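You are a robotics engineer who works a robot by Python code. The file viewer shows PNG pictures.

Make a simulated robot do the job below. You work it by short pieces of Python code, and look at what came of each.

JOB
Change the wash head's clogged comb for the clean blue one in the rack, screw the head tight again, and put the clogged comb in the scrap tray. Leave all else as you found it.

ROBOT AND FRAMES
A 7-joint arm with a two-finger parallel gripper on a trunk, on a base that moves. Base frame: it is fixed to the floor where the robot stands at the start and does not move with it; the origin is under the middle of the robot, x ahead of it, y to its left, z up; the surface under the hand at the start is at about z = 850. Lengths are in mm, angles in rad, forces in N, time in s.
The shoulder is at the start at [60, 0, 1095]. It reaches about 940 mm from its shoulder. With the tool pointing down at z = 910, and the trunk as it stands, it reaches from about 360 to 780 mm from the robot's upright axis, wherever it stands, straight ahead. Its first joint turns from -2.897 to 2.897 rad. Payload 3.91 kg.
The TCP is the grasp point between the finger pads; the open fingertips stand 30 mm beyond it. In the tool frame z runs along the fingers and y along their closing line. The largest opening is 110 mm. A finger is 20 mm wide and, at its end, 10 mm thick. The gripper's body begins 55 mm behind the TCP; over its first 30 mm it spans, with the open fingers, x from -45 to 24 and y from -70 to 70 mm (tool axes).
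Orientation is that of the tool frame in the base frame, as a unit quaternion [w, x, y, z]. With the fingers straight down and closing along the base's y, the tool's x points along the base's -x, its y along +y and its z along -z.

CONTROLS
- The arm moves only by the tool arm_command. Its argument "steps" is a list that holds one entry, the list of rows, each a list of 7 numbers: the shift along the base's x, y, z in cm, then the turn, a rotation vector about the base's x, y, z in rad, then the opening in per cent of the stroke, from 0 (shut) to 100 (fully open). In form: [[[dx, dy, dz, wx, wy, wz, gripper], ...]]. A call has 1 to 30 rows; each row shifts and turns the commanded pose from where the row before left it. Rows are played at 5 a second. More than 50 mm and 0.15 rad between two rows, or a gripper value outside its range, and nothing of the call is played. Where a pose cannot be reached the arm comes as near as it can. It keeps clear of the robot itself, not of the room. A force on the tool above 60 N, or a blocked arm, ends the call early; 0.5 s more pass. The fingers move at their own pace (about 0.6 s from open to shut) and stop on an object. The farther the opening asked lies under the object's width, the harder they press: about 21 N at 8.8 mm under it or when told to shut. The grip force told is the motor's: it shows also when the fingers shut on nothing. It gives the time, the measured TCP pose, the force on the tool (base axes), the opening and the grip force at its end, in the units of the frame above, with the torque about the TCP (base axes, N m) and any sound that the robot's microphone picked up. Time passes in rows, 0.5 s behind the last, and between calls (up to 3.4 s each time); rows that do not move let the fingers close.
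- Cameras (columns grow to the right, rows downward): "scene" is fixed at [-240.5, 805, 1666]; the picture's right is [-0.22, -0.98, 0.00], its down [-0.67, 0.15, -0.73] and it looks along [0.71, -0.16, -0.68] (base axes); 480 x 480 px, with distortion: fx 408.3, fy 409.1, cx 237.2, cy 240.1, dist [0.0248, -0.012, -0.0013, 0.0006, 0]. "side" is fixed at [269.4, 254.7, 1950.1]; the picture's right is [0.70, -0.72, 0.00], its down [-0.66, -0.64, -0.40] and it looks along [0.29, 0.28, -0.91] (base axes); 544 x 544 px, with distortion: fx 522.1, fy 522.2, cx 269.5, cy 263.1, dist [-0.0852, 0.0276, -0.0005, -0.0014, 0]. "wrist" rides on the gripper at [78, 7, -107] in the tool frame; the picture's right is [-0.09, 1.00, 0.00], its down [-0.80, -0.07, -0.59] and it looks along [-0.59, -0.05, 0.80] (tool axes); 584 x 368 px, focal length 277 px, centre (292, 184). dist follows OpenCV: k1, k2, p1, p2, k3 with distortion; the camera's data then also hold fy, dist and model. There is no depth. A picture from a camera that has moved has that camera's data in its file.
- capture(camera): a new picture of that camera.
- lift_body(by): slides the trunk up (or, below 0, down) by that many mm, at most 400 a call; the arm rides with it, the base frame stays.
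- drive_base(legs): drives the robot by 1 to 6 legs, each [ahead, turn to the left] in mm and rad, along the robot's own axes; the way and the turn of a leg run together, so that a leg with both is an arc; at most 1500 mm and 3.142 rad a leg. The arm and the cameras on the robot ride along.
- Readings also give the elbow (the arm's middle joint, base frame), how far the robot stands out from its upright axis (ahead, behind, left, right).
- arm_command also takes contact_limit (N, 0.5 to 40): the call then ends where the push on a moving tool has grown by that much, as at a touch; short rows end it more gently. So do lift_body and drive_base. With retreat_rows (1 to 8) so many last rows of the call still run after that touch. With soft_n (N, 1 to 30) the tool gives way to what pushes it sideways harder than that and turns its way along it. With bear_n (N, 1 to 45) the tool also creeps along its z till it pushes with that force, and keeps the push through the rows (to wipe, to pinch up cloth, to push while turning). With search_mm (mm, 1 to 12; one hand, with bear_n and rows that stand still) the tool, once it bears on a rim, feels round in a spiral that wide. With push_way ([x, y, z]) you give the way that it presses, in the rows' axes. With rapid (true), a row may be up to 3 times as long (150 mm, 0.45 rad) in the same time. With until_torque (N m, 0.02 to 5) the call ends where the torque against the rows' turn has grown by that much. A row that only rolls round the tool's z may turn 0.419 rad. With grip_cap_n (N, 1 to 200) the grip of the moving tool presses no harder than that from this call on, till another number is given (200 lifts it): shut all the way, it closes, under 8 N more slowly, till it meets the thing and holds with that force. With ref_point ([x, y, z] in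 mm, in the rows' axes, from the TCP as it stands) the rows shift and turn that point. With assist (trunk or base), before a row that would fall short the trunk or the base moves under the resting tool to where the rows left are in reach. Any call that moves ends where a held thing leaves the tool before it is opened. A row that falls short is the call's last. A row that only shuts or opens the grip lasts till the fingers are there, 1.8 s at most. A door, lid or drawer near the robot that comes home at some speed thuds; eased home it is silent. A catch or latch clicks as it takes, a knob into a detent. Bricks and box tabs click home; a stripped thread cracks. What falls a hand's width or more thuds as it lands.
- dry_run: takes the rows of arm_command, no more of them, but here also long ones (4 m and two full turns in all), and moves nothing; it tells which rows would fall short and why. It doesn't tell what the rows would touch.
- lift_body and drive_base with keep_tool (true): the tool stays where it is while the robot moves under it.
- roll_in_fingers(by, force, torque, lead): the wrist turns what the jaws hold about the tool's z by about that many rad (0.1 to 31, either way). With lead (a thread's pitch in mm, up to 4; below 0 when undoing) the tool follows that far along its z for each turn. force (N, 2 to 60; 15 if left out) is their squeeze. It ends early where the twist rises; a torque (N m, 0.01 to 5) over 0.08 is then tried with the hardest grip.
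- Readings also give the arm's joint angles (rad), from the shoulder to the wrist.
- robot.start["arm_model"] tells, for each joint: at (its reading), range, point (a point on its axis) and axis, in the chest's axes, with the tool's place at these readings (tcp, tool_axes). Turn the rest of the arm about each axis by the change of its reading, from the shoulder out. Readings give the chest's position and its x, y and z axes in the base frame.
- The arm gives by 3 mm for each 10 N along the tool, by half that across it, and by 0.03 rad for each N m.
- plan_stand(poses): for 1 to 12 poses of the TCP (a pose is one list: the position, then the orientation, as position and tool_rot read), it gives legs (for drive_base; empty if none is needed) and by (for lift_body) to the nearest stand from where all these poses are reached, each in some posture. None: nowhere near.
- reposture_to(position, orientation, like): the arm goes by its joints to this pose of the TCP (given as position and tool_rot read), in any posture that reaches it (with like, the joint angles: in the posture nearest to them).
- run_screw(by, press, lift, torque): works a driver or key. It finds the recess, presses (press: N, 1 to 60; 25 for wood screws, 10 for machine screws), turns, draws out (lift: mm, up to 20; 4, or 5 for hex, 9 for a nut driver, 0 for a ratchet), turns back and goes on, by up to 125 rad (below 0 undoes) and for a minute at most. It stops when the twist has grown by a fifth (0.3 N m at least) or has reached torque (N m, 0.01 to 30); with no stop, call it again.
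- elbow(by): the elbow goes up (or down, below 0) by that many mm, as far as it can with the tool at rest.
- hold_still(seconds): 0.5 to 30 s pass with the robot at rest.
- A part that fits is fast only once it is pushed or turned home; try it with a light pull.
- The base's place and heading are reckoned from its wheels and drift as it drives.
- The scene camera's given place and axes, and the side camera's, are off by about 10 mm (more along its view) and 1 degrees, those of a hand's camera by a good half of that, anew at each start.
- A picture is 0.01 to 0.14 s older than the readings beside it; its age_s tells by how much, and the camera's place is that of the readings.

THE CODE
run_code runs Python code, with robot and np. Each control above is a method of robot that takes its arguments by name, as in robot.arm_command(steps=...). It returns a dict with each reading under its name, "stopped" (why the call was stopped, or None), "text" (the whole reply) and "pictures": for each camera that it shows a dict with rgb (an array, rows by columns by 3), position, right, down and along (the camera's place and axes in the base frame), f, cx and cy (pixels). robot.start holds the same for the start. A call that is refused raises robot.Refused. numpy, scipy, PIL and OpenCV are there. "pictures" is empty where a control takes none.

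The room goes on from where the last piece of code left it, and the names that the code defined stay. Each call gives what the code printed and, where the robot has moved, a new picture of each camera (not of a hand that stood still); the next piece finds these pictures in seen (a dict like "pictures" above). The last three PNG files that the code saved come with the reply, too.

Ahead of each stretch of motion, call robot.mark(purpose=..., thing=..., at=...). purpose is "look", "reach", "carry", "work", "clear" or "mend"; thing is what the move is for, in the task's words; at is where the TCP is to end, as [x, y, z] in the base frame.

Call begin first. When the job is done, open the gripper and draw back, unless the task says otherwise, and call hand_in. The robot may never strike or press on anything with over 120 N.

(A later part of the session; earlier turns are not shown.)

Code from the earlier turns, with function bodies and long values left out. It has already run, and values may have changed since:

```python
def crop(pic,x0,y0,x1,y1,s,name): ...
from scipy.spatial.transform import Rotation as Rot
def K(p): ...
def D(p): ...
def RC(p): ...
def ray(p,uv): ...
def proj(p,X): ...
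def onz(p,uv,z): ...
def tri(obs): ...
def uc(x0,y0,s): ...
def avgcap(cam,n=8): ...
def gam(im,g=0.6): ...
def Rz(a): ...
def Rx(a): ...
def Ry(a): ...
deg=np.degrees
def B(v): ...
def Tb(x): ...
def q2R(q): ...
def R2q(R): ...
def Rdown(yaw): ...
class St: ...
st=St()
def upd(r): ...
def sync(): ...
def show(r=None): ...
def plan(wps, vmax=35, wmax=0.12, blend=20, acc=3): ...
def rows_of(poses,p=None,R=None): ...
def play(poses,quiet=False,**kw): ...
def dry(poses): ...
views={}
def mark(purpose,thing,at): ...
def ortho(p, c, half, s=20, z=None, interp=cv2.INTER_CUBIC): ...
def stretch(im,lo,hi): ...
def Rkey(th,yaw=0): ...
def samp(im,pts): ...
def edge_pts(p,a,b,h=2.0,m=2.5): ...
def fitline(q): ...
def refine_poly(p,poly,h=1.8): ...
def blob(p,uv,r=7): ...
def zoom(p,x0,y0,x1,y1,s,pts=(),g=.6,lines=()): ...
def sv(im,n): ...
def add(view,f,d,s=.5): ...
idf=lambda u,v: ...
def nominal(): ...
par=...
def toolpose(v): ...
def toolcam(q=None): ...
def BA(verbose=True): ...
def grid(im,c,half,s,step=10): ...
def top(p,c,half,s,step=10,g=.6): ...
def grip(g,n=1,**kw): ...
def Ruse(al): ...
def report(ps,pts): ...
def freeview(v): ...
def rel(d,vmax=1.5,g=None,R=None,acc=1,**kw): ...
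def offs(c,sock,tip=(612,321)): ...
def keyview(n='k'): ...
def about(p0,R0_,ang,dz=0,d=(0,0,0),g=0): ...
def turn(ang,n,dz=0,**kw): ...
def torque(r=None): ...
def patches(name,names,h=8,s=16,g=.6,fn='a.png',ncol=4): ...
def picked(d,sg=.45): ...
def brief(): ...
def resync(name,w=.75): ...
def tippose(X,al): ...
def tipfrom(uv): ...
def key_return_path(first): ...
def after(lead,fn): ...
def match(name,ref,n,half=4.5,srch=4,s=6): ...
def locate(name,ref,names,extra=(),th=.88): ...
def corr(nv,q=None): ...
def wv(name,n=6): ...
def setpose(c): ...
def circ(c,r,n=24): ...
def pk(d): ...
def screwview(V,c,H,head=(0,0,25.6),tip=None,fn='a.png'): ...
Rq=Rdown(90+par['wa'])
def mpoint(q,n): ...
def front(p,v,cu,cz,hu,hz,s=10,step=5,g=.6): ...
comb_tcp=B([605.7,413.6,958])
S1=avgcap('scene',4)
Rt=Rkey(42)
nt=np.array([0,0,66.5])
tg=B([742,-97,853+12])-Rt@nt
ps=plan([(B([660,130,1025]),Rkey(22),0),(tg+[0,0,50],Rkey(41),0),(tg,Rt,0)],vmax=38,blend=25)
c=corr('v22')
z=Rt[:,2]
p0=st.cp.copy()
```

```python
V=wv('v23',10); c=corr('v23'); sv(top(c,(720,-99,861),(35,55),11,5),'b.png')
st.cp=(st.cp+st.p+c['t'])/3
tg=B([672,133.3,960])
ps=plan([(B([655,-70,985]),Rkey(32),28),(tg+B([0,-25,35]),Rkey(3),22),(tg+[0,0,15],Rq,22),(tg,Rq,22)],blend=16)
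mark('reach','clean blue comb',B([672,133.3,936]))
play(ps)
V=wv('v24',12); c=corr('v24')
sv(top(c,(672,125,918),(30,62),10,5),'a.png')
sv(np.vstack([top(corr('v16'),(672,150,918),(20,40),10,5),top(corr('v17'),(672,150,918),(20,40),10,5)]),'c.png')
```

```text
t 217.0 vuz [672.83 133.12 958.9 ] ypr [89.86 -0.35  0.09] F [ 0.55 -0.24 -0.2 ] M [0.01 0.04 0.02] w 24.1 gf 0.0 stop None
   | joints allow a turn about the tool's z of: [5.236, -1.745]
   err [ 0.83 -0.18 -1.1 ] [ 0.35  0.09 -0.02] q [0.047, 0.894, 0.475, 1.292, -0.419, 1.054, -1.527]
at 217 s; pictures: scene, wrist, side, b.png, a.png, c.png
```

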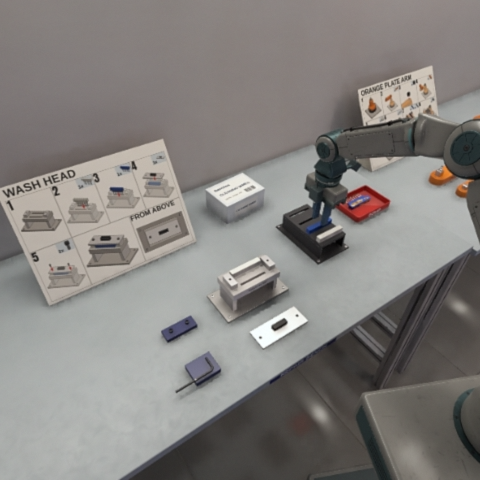

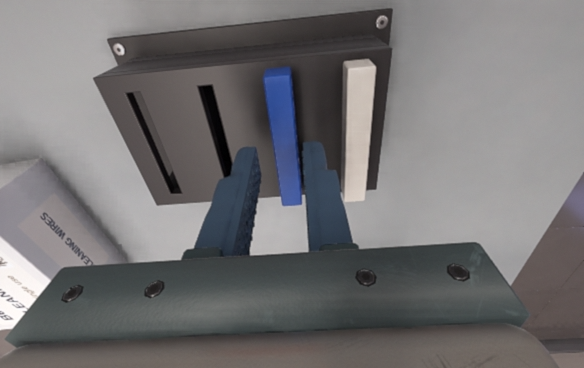

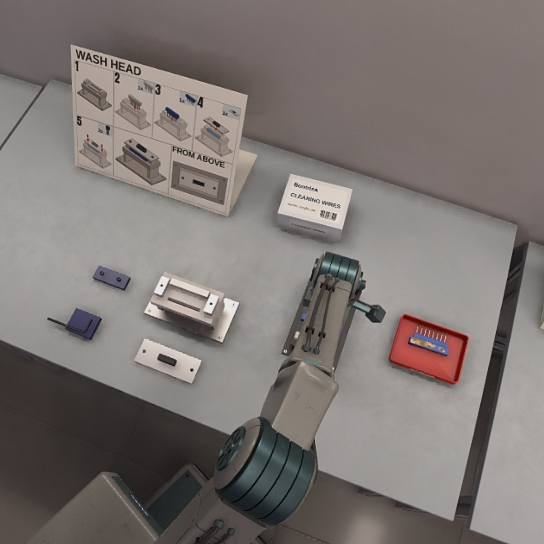

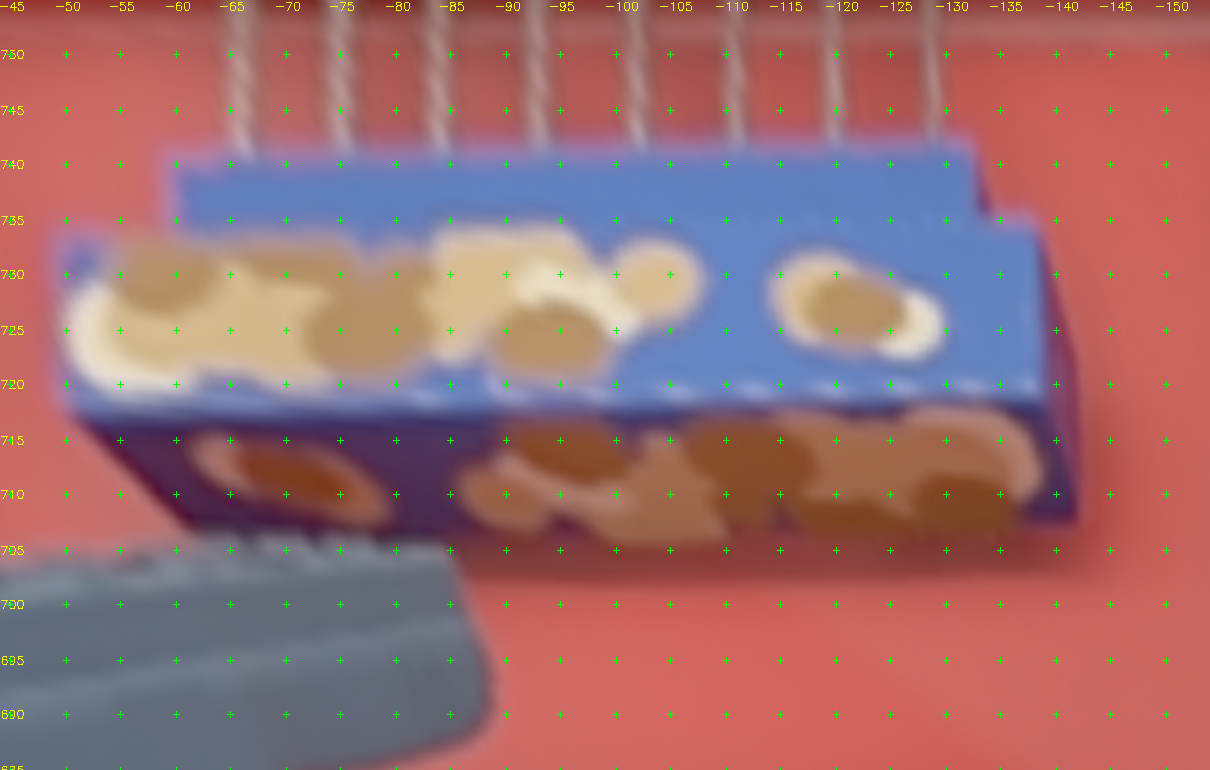

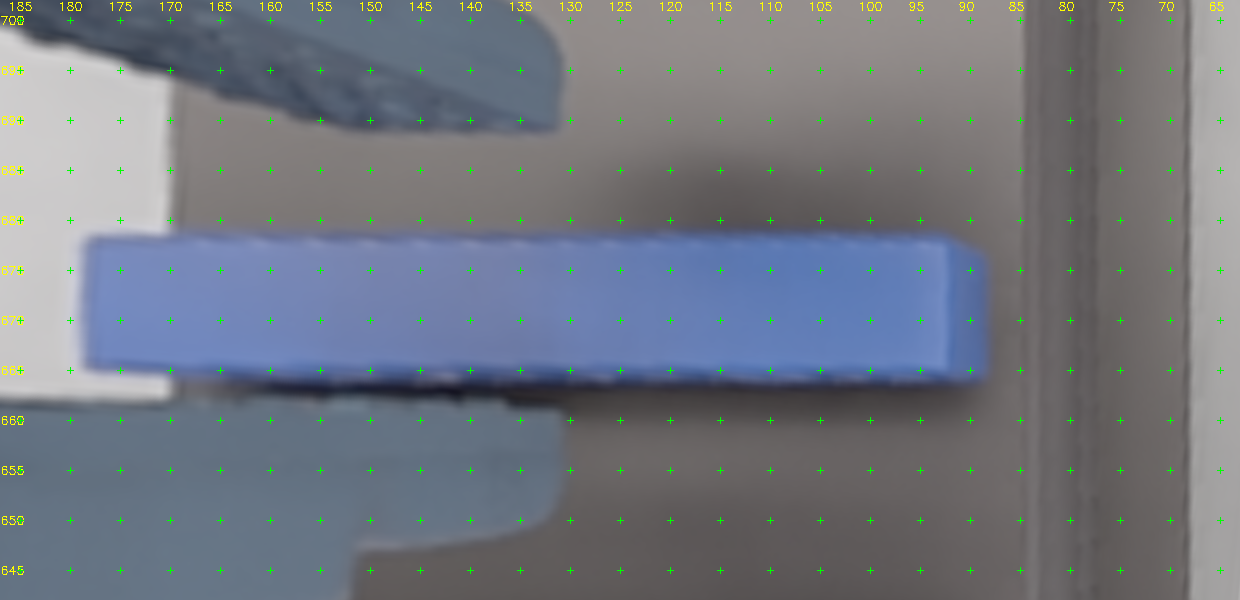

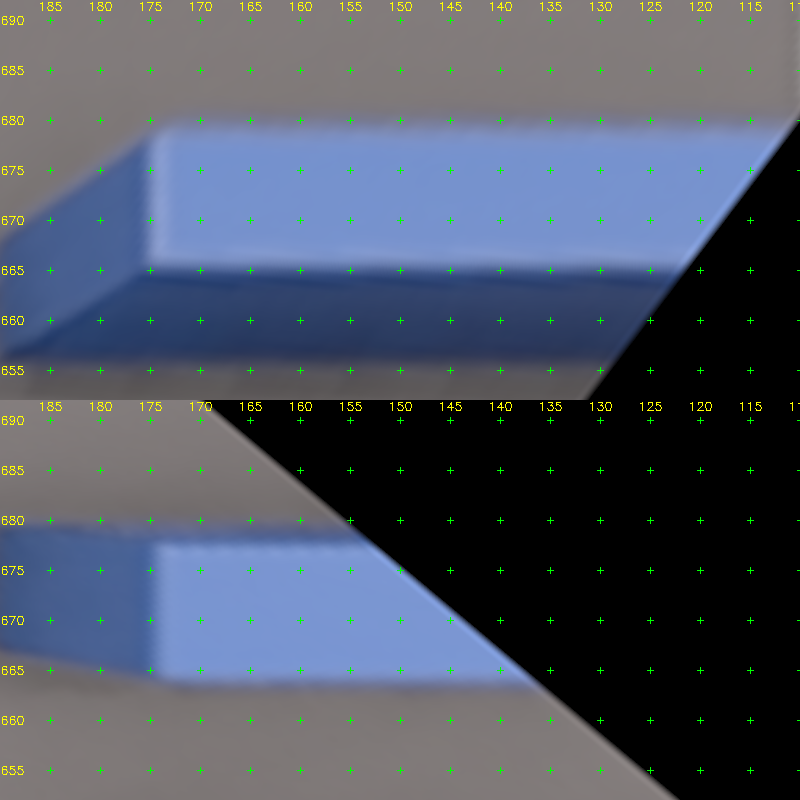

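```python
st.cp=c['t'].copy(); st.cR=Rot.from_matrix([c['Rt'],st.R,Rq]).mean([1,1,2]).as_matrix()
bt=B([671.4,134.45,937])
play(plan([(bt+[0,0,14],Rq,20),(bt,Rq,20)],vmax=5,acc=2,blend=3),contact_limit=5,quiet=True); print(st.r['stopped'])
grip(0)
V=wv('bluegrip',10)
tc=toolcam(); L=[proj(tc,[[43,-6.7,17.3],[43,6.7,17.3],[-43,6.7,17.3],[-43,-6.7,17.3],[43,-6.7,17.3],[43,-6.7,33.1],[43,6.7,33.1]])]
sv(np.hstack([zoom(views[n],245,70,305,240,6,lines=L) for n in('combgrip','v21','bluegrip')]),'a.png')
```

```text
None
t 219.4 vuz [669.76 133.57 937.6 ] ypr [89.86 -0.25  0.03] F [ 0.18 -0.08  0.7 ] M [ 0.01 -0.01  0.06] w 13.1 gf 21.2 stop None
   | mean force: [0.32, -0.3, 0.4]
   | joints allow a turn about the tool's z of: [5.236, -1.745]
   err [-1.64 -0.88  0.6 ] [ 0.25  0.03 -0.02] q [0.049, 0.913, 0.464, 1.321, -0.429, 1.007, -1.518]
at 219 s; pictures: scene, wrist, side, a.png
```

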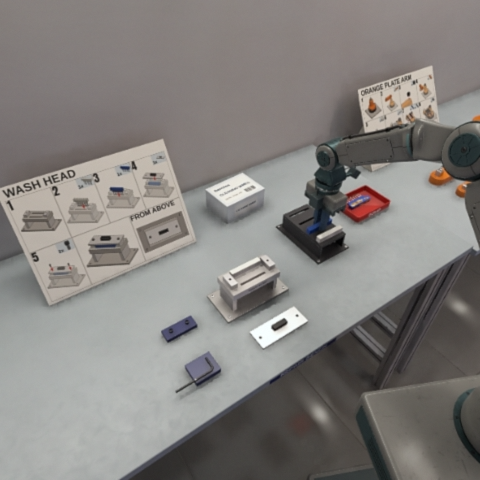

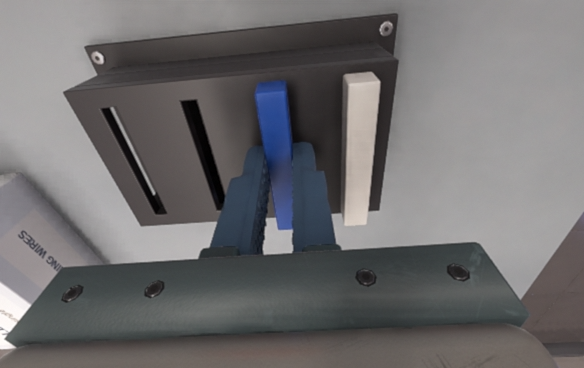

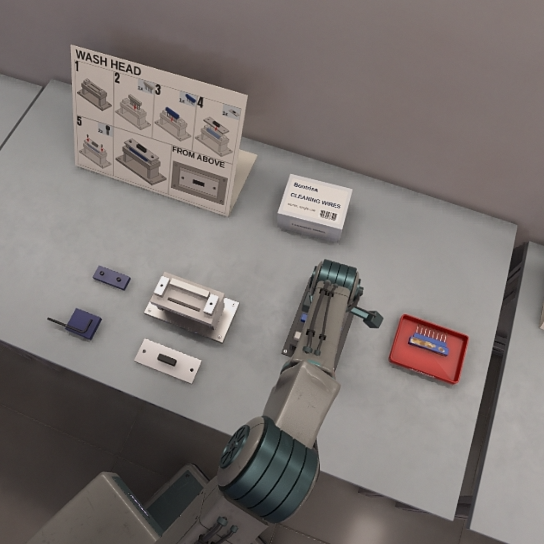

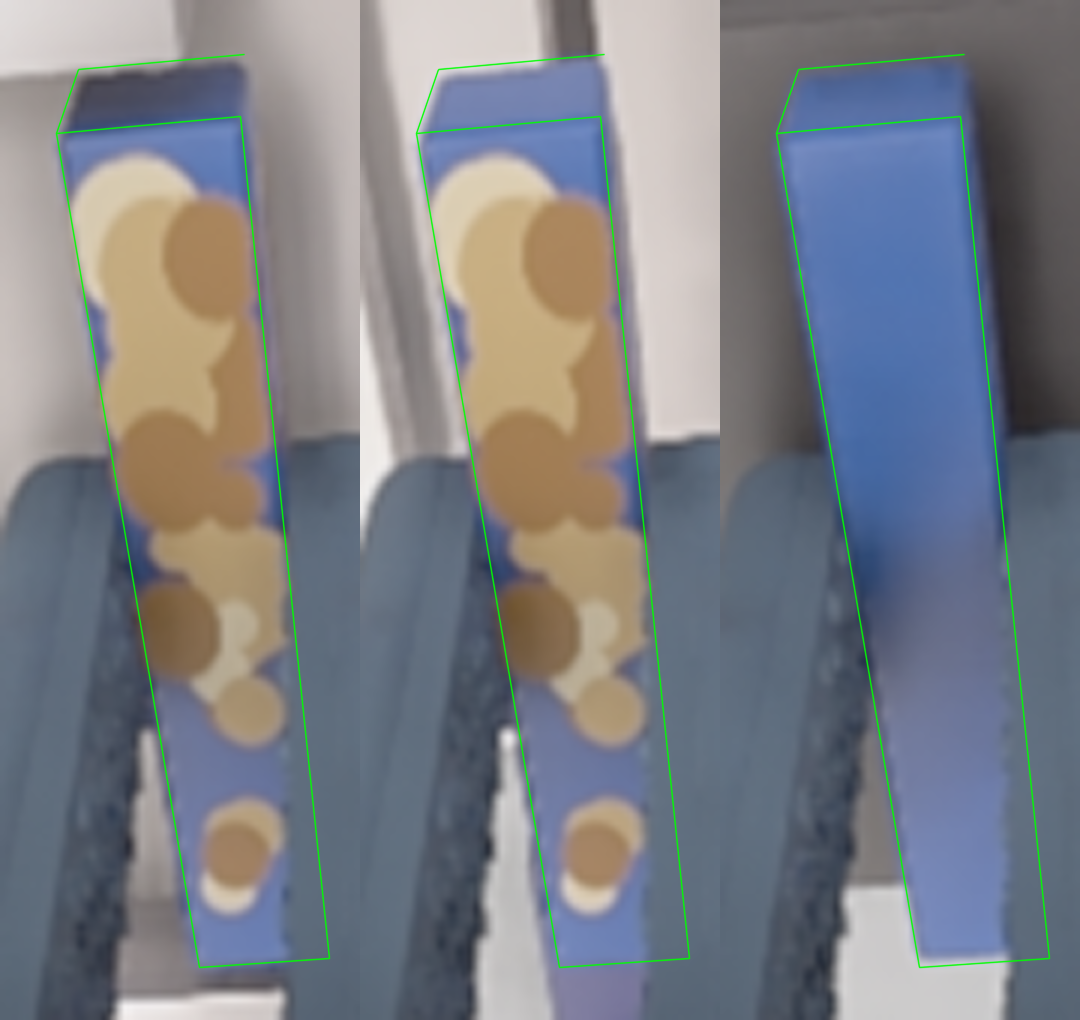

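```python
st.cp=(2*st.cp+st.p+corr('bluegrip')['t'])/4
tg=B([605.7,413.6,998])
ps=after([(st.cp+[0,0,z],st.cR,0) for z in (1.5,5,11,20,31)],lambda:plan([(st.cp+[0,0,30],Rq,0),(B([655,200,1024]),Rq,0),(tg+[0,0,28],Rq,0),(tg,Rq,0)],blend=12,acc=2))
mark('carry','clean blue comb into the wash head',comb_tcp)
play(ps)
PL=['pilR','postR_BR','postR_BL','postR_FR','postR_FL','deck_BR']
cg=locate('combgrip','v20',PL,th=.75)
V=wv('v25',10); c=locate('v25','v20',PL,th=.75)
print(deg(Tb(Rot.from_matrix(cg['Rt']@Rq.T).as_rotvec())),deg(Tb(Rot.from_matrix(c['Rt']@Rq.T).as_rotvec())))
sv(np.hstack([zoom(views[n],245,50,305,240,5,lines=L) for n in('combgrip','v25')]),'a.png')
```

```text
t 223.3 vuz [605.17 410.61 998.2 ] ypr [89.86 -0.19  0.13] F [-0.41  0.07 -0.2 ] M [ 0.    0.01 -0.02] w 13.0 gf 21.4 stop None
   | joints allow a turn about the tool's z of: [5.061, -2.443]
   err [-0.53 -2.99  0.2 ] [ 0.19  0.13 -0.02] q [-0.347, 0.691, 0.522, 1.566, -0.386, 0.991, -1.026]
located ['pilR', 'postR_BR', 'postR_BL', 'postR_FR', 'postR_FL', 'deck_BR'] rms 0.11 tcp [605.93 414.09 957.45] corr [-0.52  0.02  0.01  0.01 -0.03 -0.08]
located ['pilR', 'postR_BR', 'postR_BL', 'postR_FR', 'deck_BR'] rms 0.06 tcp [605.08 412.09 999.3 ] corr [ 0.26 -0.59 -0.95  0.01  0.   -0.04]
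[-0.04  0.08  0.15] [ 0.2   0.13 -0.01]
at 223 s; pictures: scene, wrist, side, a.png
```

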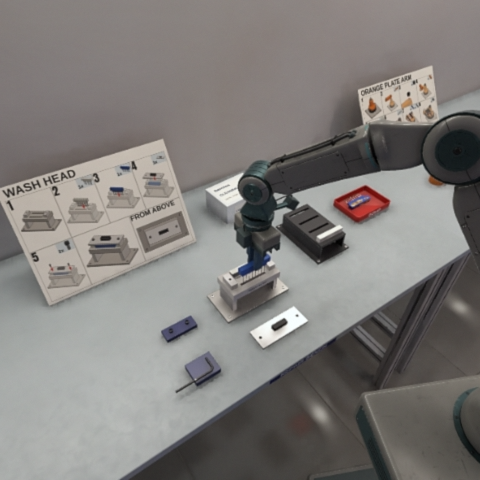

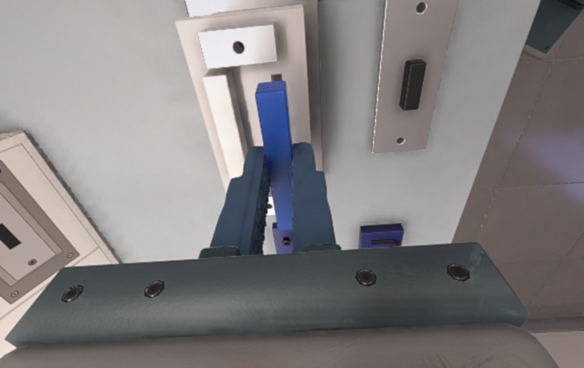

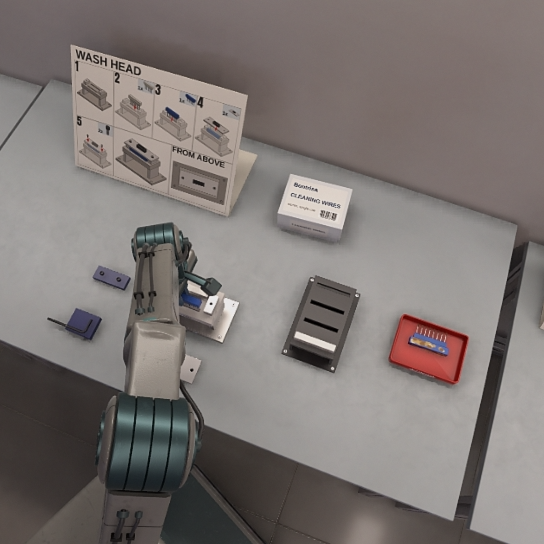

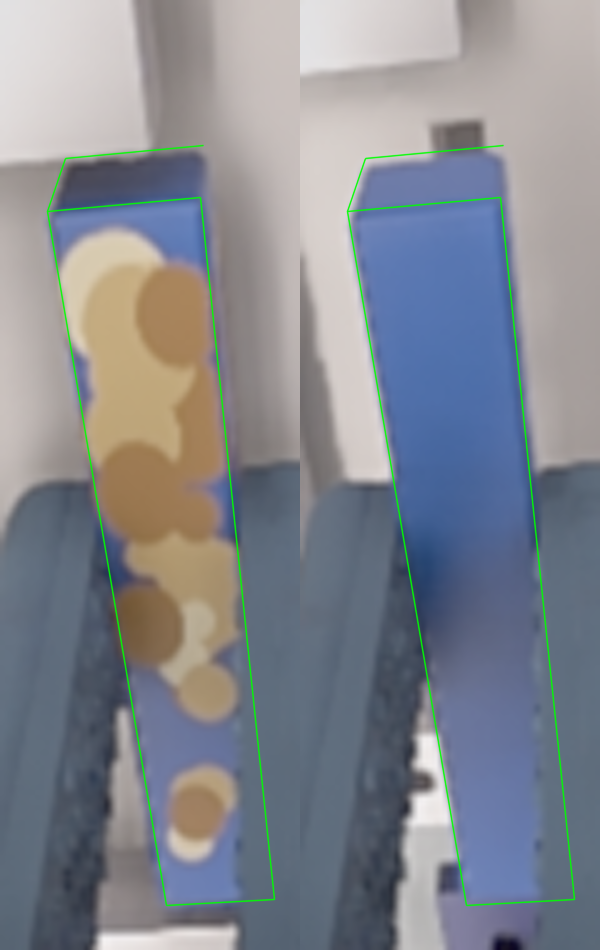

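```python
setpose(c); Rg=Rot.from_matrix([cg['Rt'],Rq]).mean().as_matrix(); g0=cg['t']+B([-.1,-.2,0])
zs=[40,37.5,34,30,25.5,21,17,14,11.5,9.5,8,6.5,5,3.5,2.2,1,0,-.8,-1.4]
ps=[(g0+[0,0,z],Rg,0) for z in zs]; ps[0]=((ps[0][0]+st.cp)/2,Rg,0)
play(ps,contact_limit=6)
V=wv('v26',10); c=locate('v26','combgrip',PL,th=.75)
sv(np.hstack([zoom(views[n],185,30,325,250,4) for n in('combgrip','v26')]),'a.png')
```

```text
t 225.9 vuz [604.69 413.54 969.2 ] ypr [89.96  0.07 -0.32] F [ 0.31 -0.79 -0.1 ] M [0.03 0.01 0.03] w 13.0 gf 20.8 stop stopped in row 11: the force on the tool changed by as much as was asked; the commanded pose now lies on the row's line, as far along as the tool got
   | joints allow a turn about the tool's z of: [5.061, -2.443]
   | stopped in row 11: the force on the tool changed by as much as was asked; the commanded pose now lies on the row's line, as far along as the tool got
   err [0. 0. 0.] [0. 0. 0.] q [-0.367, 0.73, 0.499, 1.588, -0.415, 0.927, -0.998]
located ['pilR', 'postR_BR', 'postR_BL', 'postR_FR', 'postR_FL', 'deck_BR'] rms 0.12 tcp [604.78 414.45 969.92] corr [-0.88  0.7   0.15  0.03  0.03 -0.01]
at 226 s; pictures: scene, wrist, side, a.png
```

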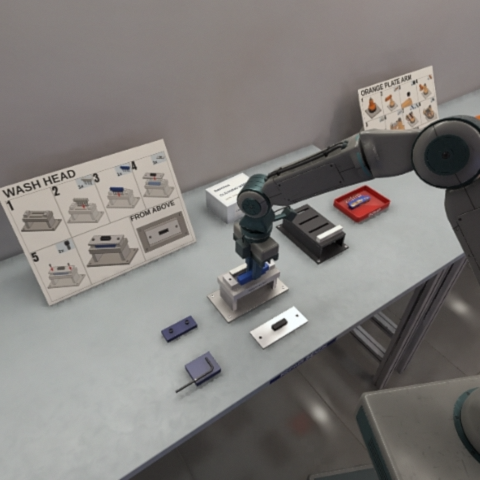

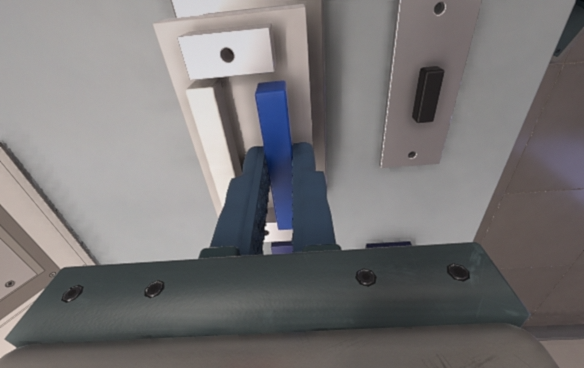

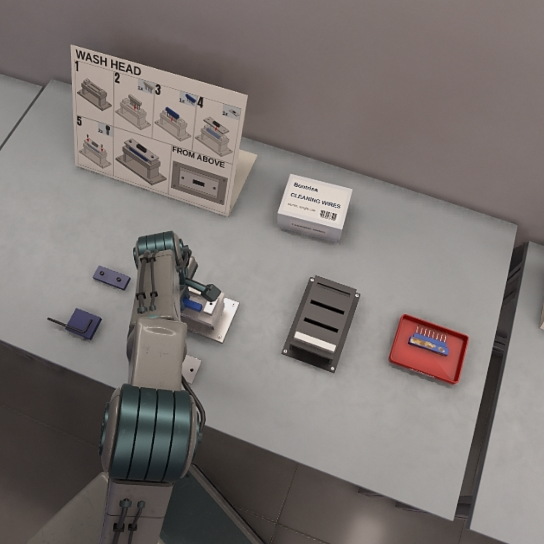

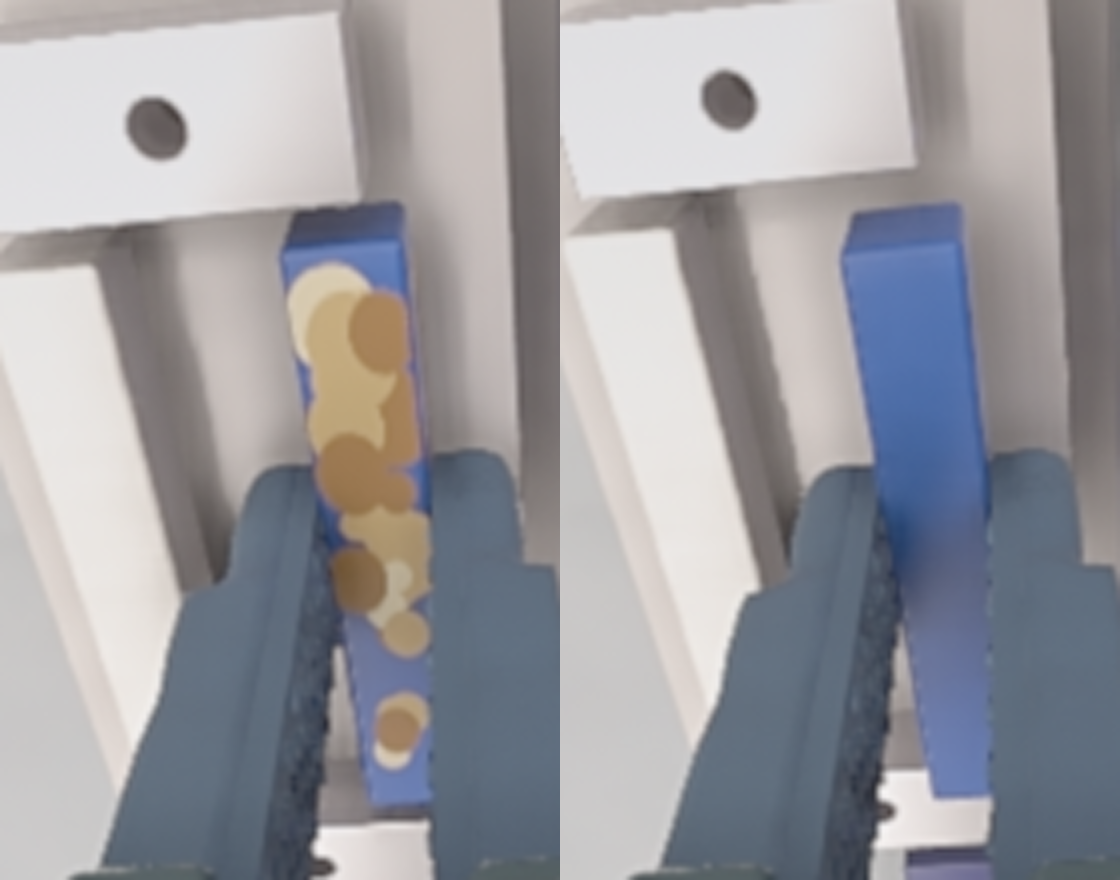

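```python
for x in(35,-35): print(Tb(cg['t']+cg['Rt']@[x,0,45]),Tb(c['t']+c['Rt']@[x,0,45]))
d=(cg['t']+cg['Rt']@[0,0,45])-(c['t']+c['Rt']@[0,0,45]); d[2]=0; d=d+B([0,-.2,0]); print(Tb(d))
setpose(c); p0=st.cp+d
ps=[(p0+[0,0,z],st.cR,0) for z in (0,-.3,-1,-2,-3.3,-5,-7,-9,-10.5,-11.7,-12.6,-13.4,-14)]
play(ps,contact_limit=6)
V=wv('v26',10); c=locate('v26','combgrip',PL,th=.75)
sv(np.hstack([zoom(views[n],185,30,325,250,4) for n in('combgrip','v26')]),'a.png')
```

```text
[605.88 379.06 912.47] [604.94 379.36 924.99]
[605.85 449.06 912.42] [605.12 449.36 924.85]
[ 0.83 -0.5   0.  ]
t 229.2 vuz [605.64 414.22 958.3 ] ypr [89.8   0.   -0.41] F [-0.24 -1.31  1.2 ] M [ 0.05 -0.01  0.  ] w 13.0 gf 20.9 stop stopped in row 13: the force on the tool changed by as much as was asked; the commanded pose now lies on the row's line, as far along as the tool got
   | joints allow a turn about the tool's z of: [5.061, -2.443]
   | stopped in row 13: the force on the tool changed by as much as was asked; the commanded pose now lies on the row's line, as far along as the tool got
   err [0. 0. 0.] [0. 0. 0.] q [-0.372, 0.745, 0.49, 1.592, -0.422, 0.906, -0.993]
located ['pilR', 'postR_BR', 'postR_BL', 'postR_FR', 'postR_FL', 'deck_BR'] rms 0.05 tcp [605.71 413.97 958.83] corr [ 0.53 -0.51 -0.59  0.01 -0.03 -0.02]
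at 229 s; pictures: scene, wrist, side, a.png
```

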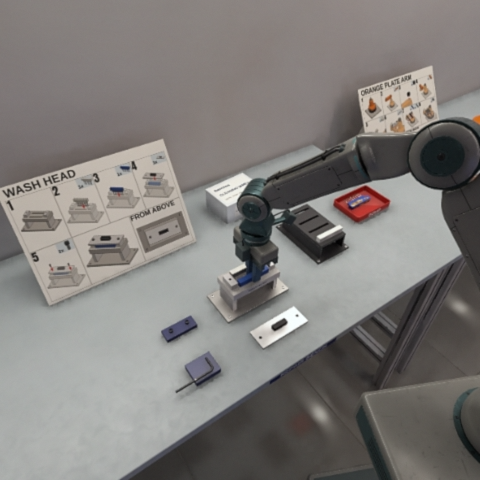

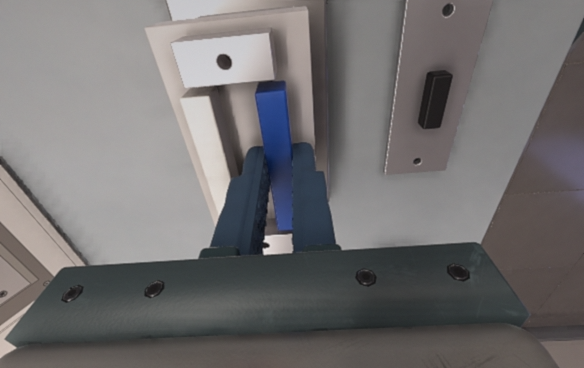

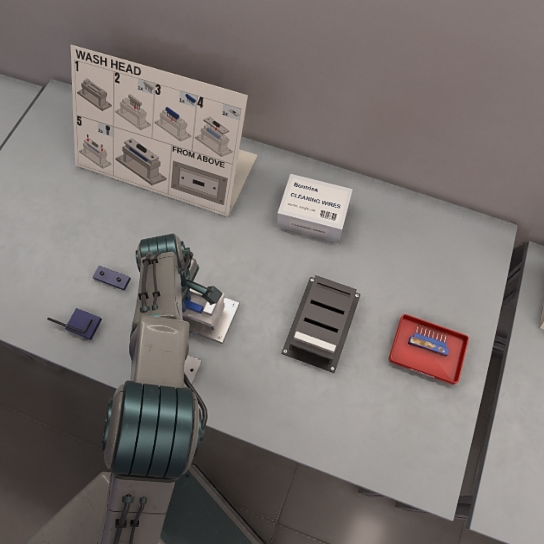

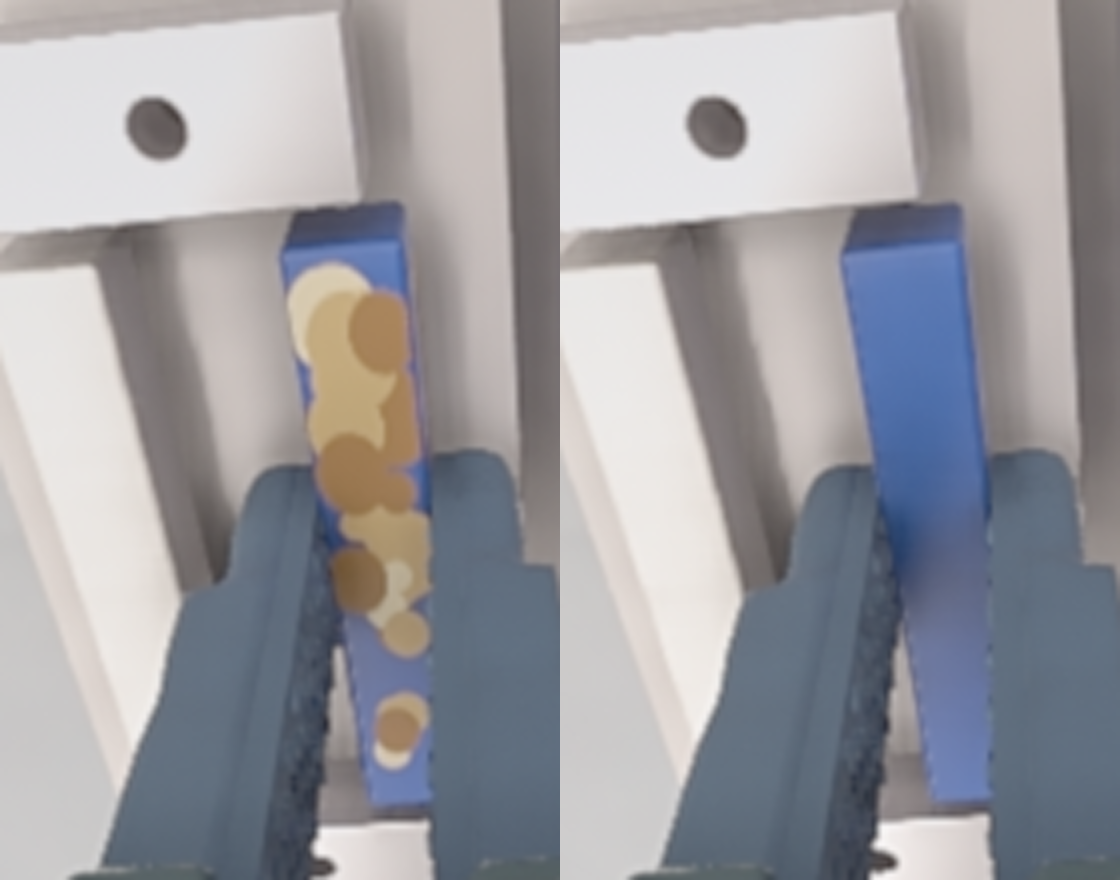

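```python
setpose(c)
mark('work','press the clean blue comb home',comb_tcp)
play([(st.cp+[0,0,z],st.cR,0) for z in (-.9,-1.7,-2.3)],contact_limit=15)
play([(st.cp,st.cR,20)]*1)
V=wv('v27',10); c=locate('v27','combgrip',PL,th=.75)
sv(np.vstack([top(cc,(610,413,940.6),(15,62),10,5) for cc in(corr('combgrip'),c)]),'a.png')
cr=corr('covrest'); sv(np.vstack([top(cc,(496,413,856.7),(32,75),8,5) for cc in(c,corr('v21'))]),'b.png')
```

```text
t 230.1 vuz [605.69 414.09 958.1 ] ypr [89.86 -0.03 -0.25] F [-1.47 -2.41  5.4 ] M [0.11 0.11 0.03] w 13.0 gf 21.2 stop None
   | joints allow a turn about the tool's z of: [5.061, -2.443]
   err [-0.02  0.12  1.57] [0.04 0.08 0.05] q [-0.37, 0.749, 0.492, 1.588, -0.421, 0.908, -0.997]
t 231.2 vuz [605.83 414.68 957.9 ] ypr [89.86 -0.03 -0.25] F [-0.17  0.62  0.5 ] M [-0.01 -0.01  0.01] w 21.8 gf 0.1 stop None
   | mean force: [-0.01, -0.15, 0.52]
   | joints allow a turn about the tool's z of: [5.061, -2.443]
   err [0.13 0.71 1.37] [0.04 0.08 0.05] q [-0.37, 0.749, 0.492, 1.59, -0.421, 0.908, -0.997]
located ['pilR', 'postR_BR', 'postR_BL', 'postR_FR', 'postR_FL', 'deck_BR'] rms 0.07 tcp [605.89 414.38 958.37] corr [ 1.57 -0.43 -1.19 -0.02 -0.06  0.03]
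at 231 s; pictures: scene, wrist, side, a.png, b.png
```

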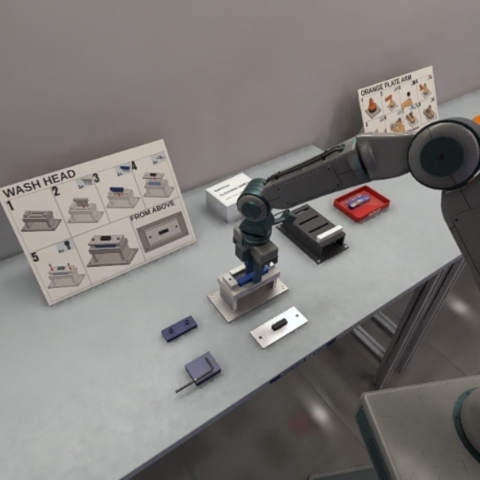

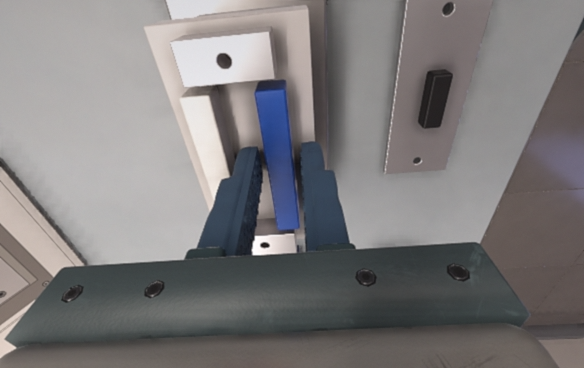

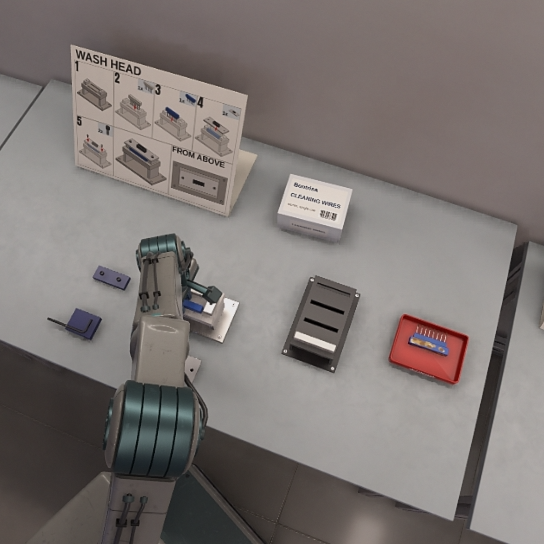

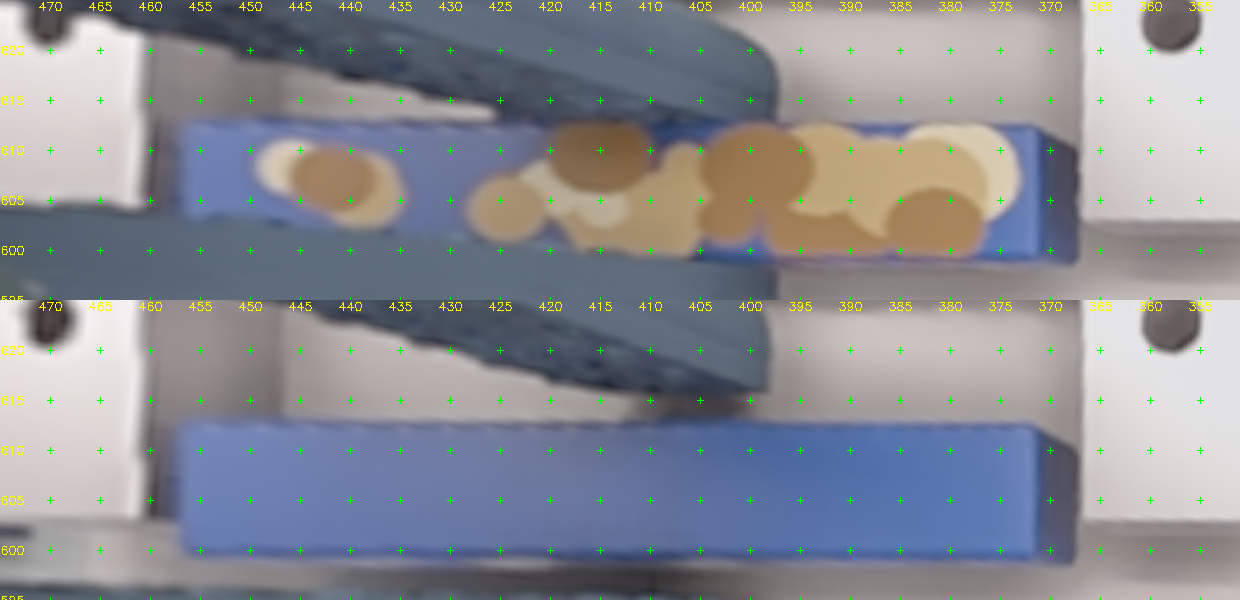

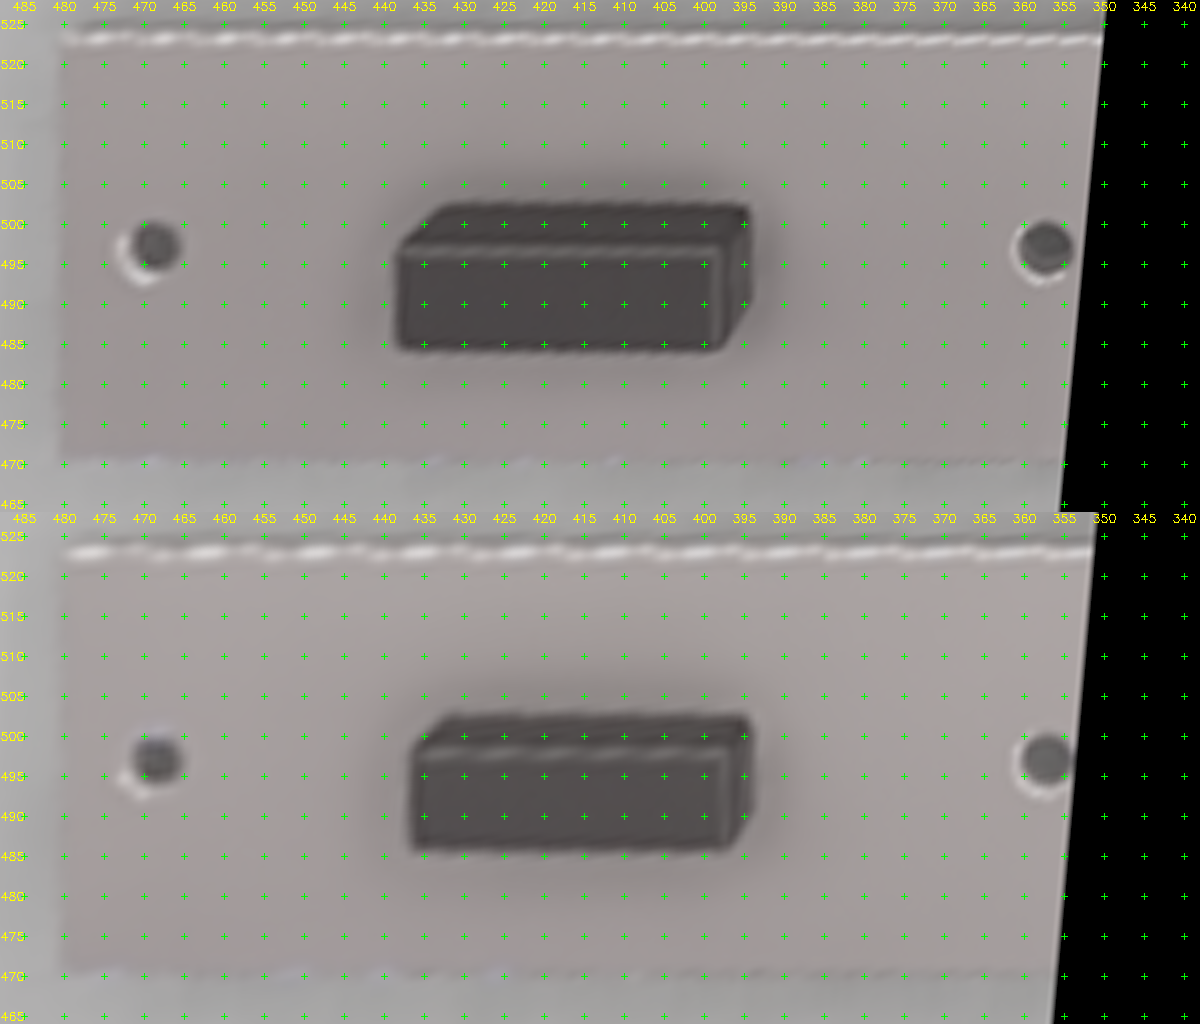

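```python
st.cp=(st.cp+3*c['t'])/4
tg=B([496.6,413.3,889.5])
ps=after([(st.cp+[0,0,3],st.cR,20),(st.cp+[0,0,11],st.cR,20)],lambda:plan([(st.cp+[0,0,22],Rq,20),(B([520,413.3,985]),Rq,24),(tg+[0,0,40],Rq,24),(tg,Rq,24)],vmax=28,blend=12,acc=4))
mark('reach','wash head cover',tg)
play(ps)
V=wv('k',6); c=corr('k'); sv(top(c,(496,413,856.7),(32,75),8,5),'b.png')
```

```text
t 234.5 vuz [496.91 412.82 887.2 ] ypr [89.96  0.32  0.07] F [-0.38  0.38 -0.8 ] M [0.   0.   0.01] w 25.0 gf 0.0 stop None
   | joints allow a turn about the tool's z of: [5.236, -2.618]
   err [ 0.31 -0.48 -2.3 ] [-0.32  0.07  0.07] q [-0.428, 0.674, 0.421, 2.0, -0.503, 0.572, -0.812]
at 234 s; pictures: scene, wrist, side, b.png
```

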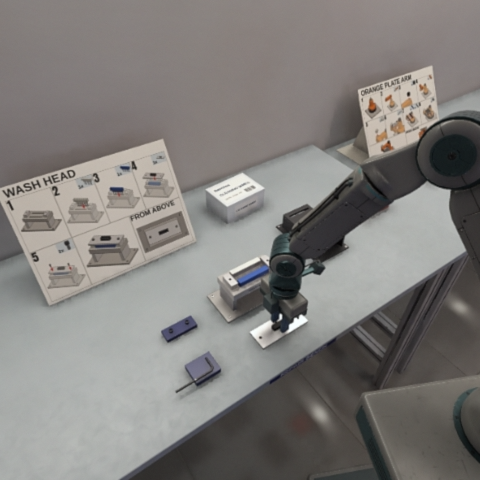

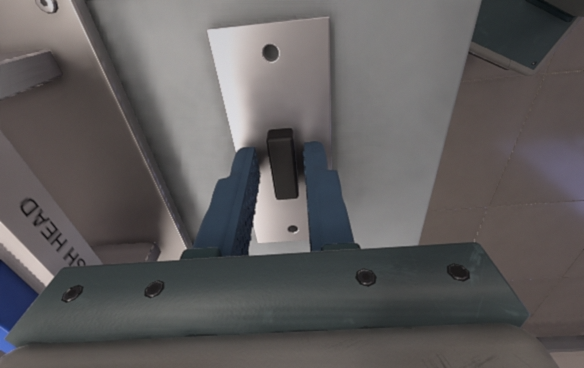

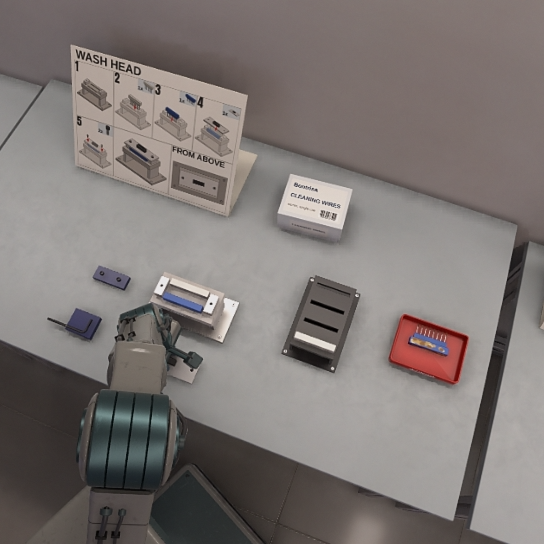

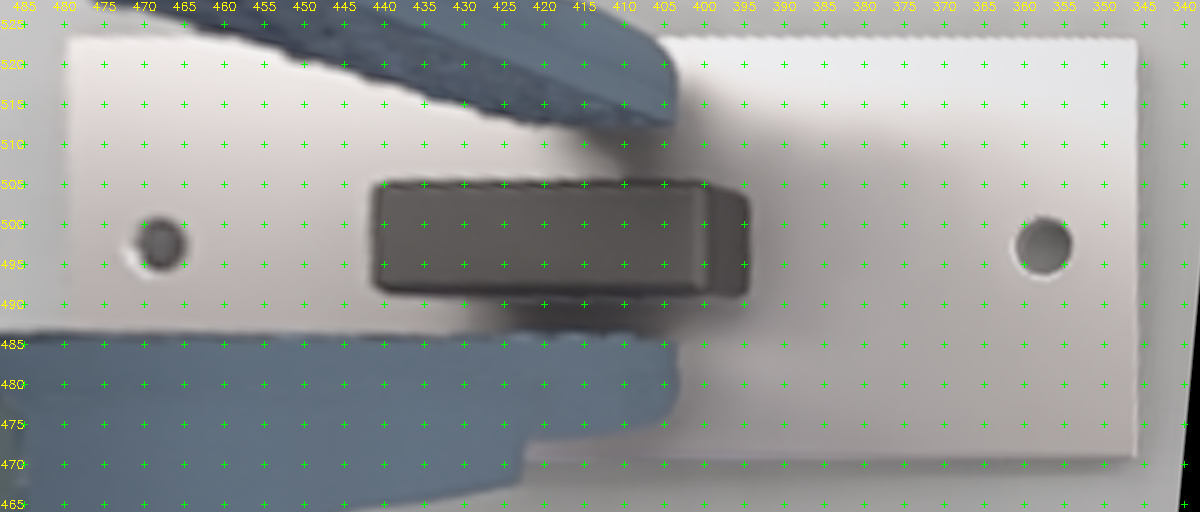

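```python
grip(0,quiet=True)
V=wv('k',3); st.cp=(st.cp+st.p+corr('k')['t']+c['t'])/4
tg=B([622.65,413.7,983.5])
ps=after([(st.cp+[0,0,z],st.cR,0) for z in (3,10)],lambda:plan([(st.cp+[0,0,85],Rq,0),(B([540,413.7,1008]),Rq,0),(tg+[0,0,20],Rq,0),(tg,Rq,0)],vmax=30,blend=12))
mark('carry','cover onto the wash head',tg-[0,0,4.5])
play(ps)
V=wv('v28',12)
patches('covgrip',['deck_BR','deck_FR','cov_BR','cov_FR'],h=13,s=11,fn='b.png'); patc=dict(st.patch)
patches('v28',['deck_BR','deck_FR','cov_BR','cov_FR'],h=13,s=11,fn='c.png')
sv(np.vstack([zoom(views[n],165,0,350,75,6) for n in('covgrip','v28')]),'a.png')
```

```text
t 238.2 vuz [625.73 411.34 981.8 ] ypr [90.53  0.32  0.07] F [0. 0. 0.] M [-0.02 -0.01  0.02] w 13.2 gf 21.0 stop None
   | joints allow a turn about the tool's z of: [4.887, -2.269]
   err [ 3.08 -2.36 -1.7 ] [-0.32  0.07  0.65] q [-0.367, 0.756, 0.504, 1.492, -0.412, 1.004, -1.035]
at 238 s; pictures: scene, wrist, side, b.png, c.png, a.png
```

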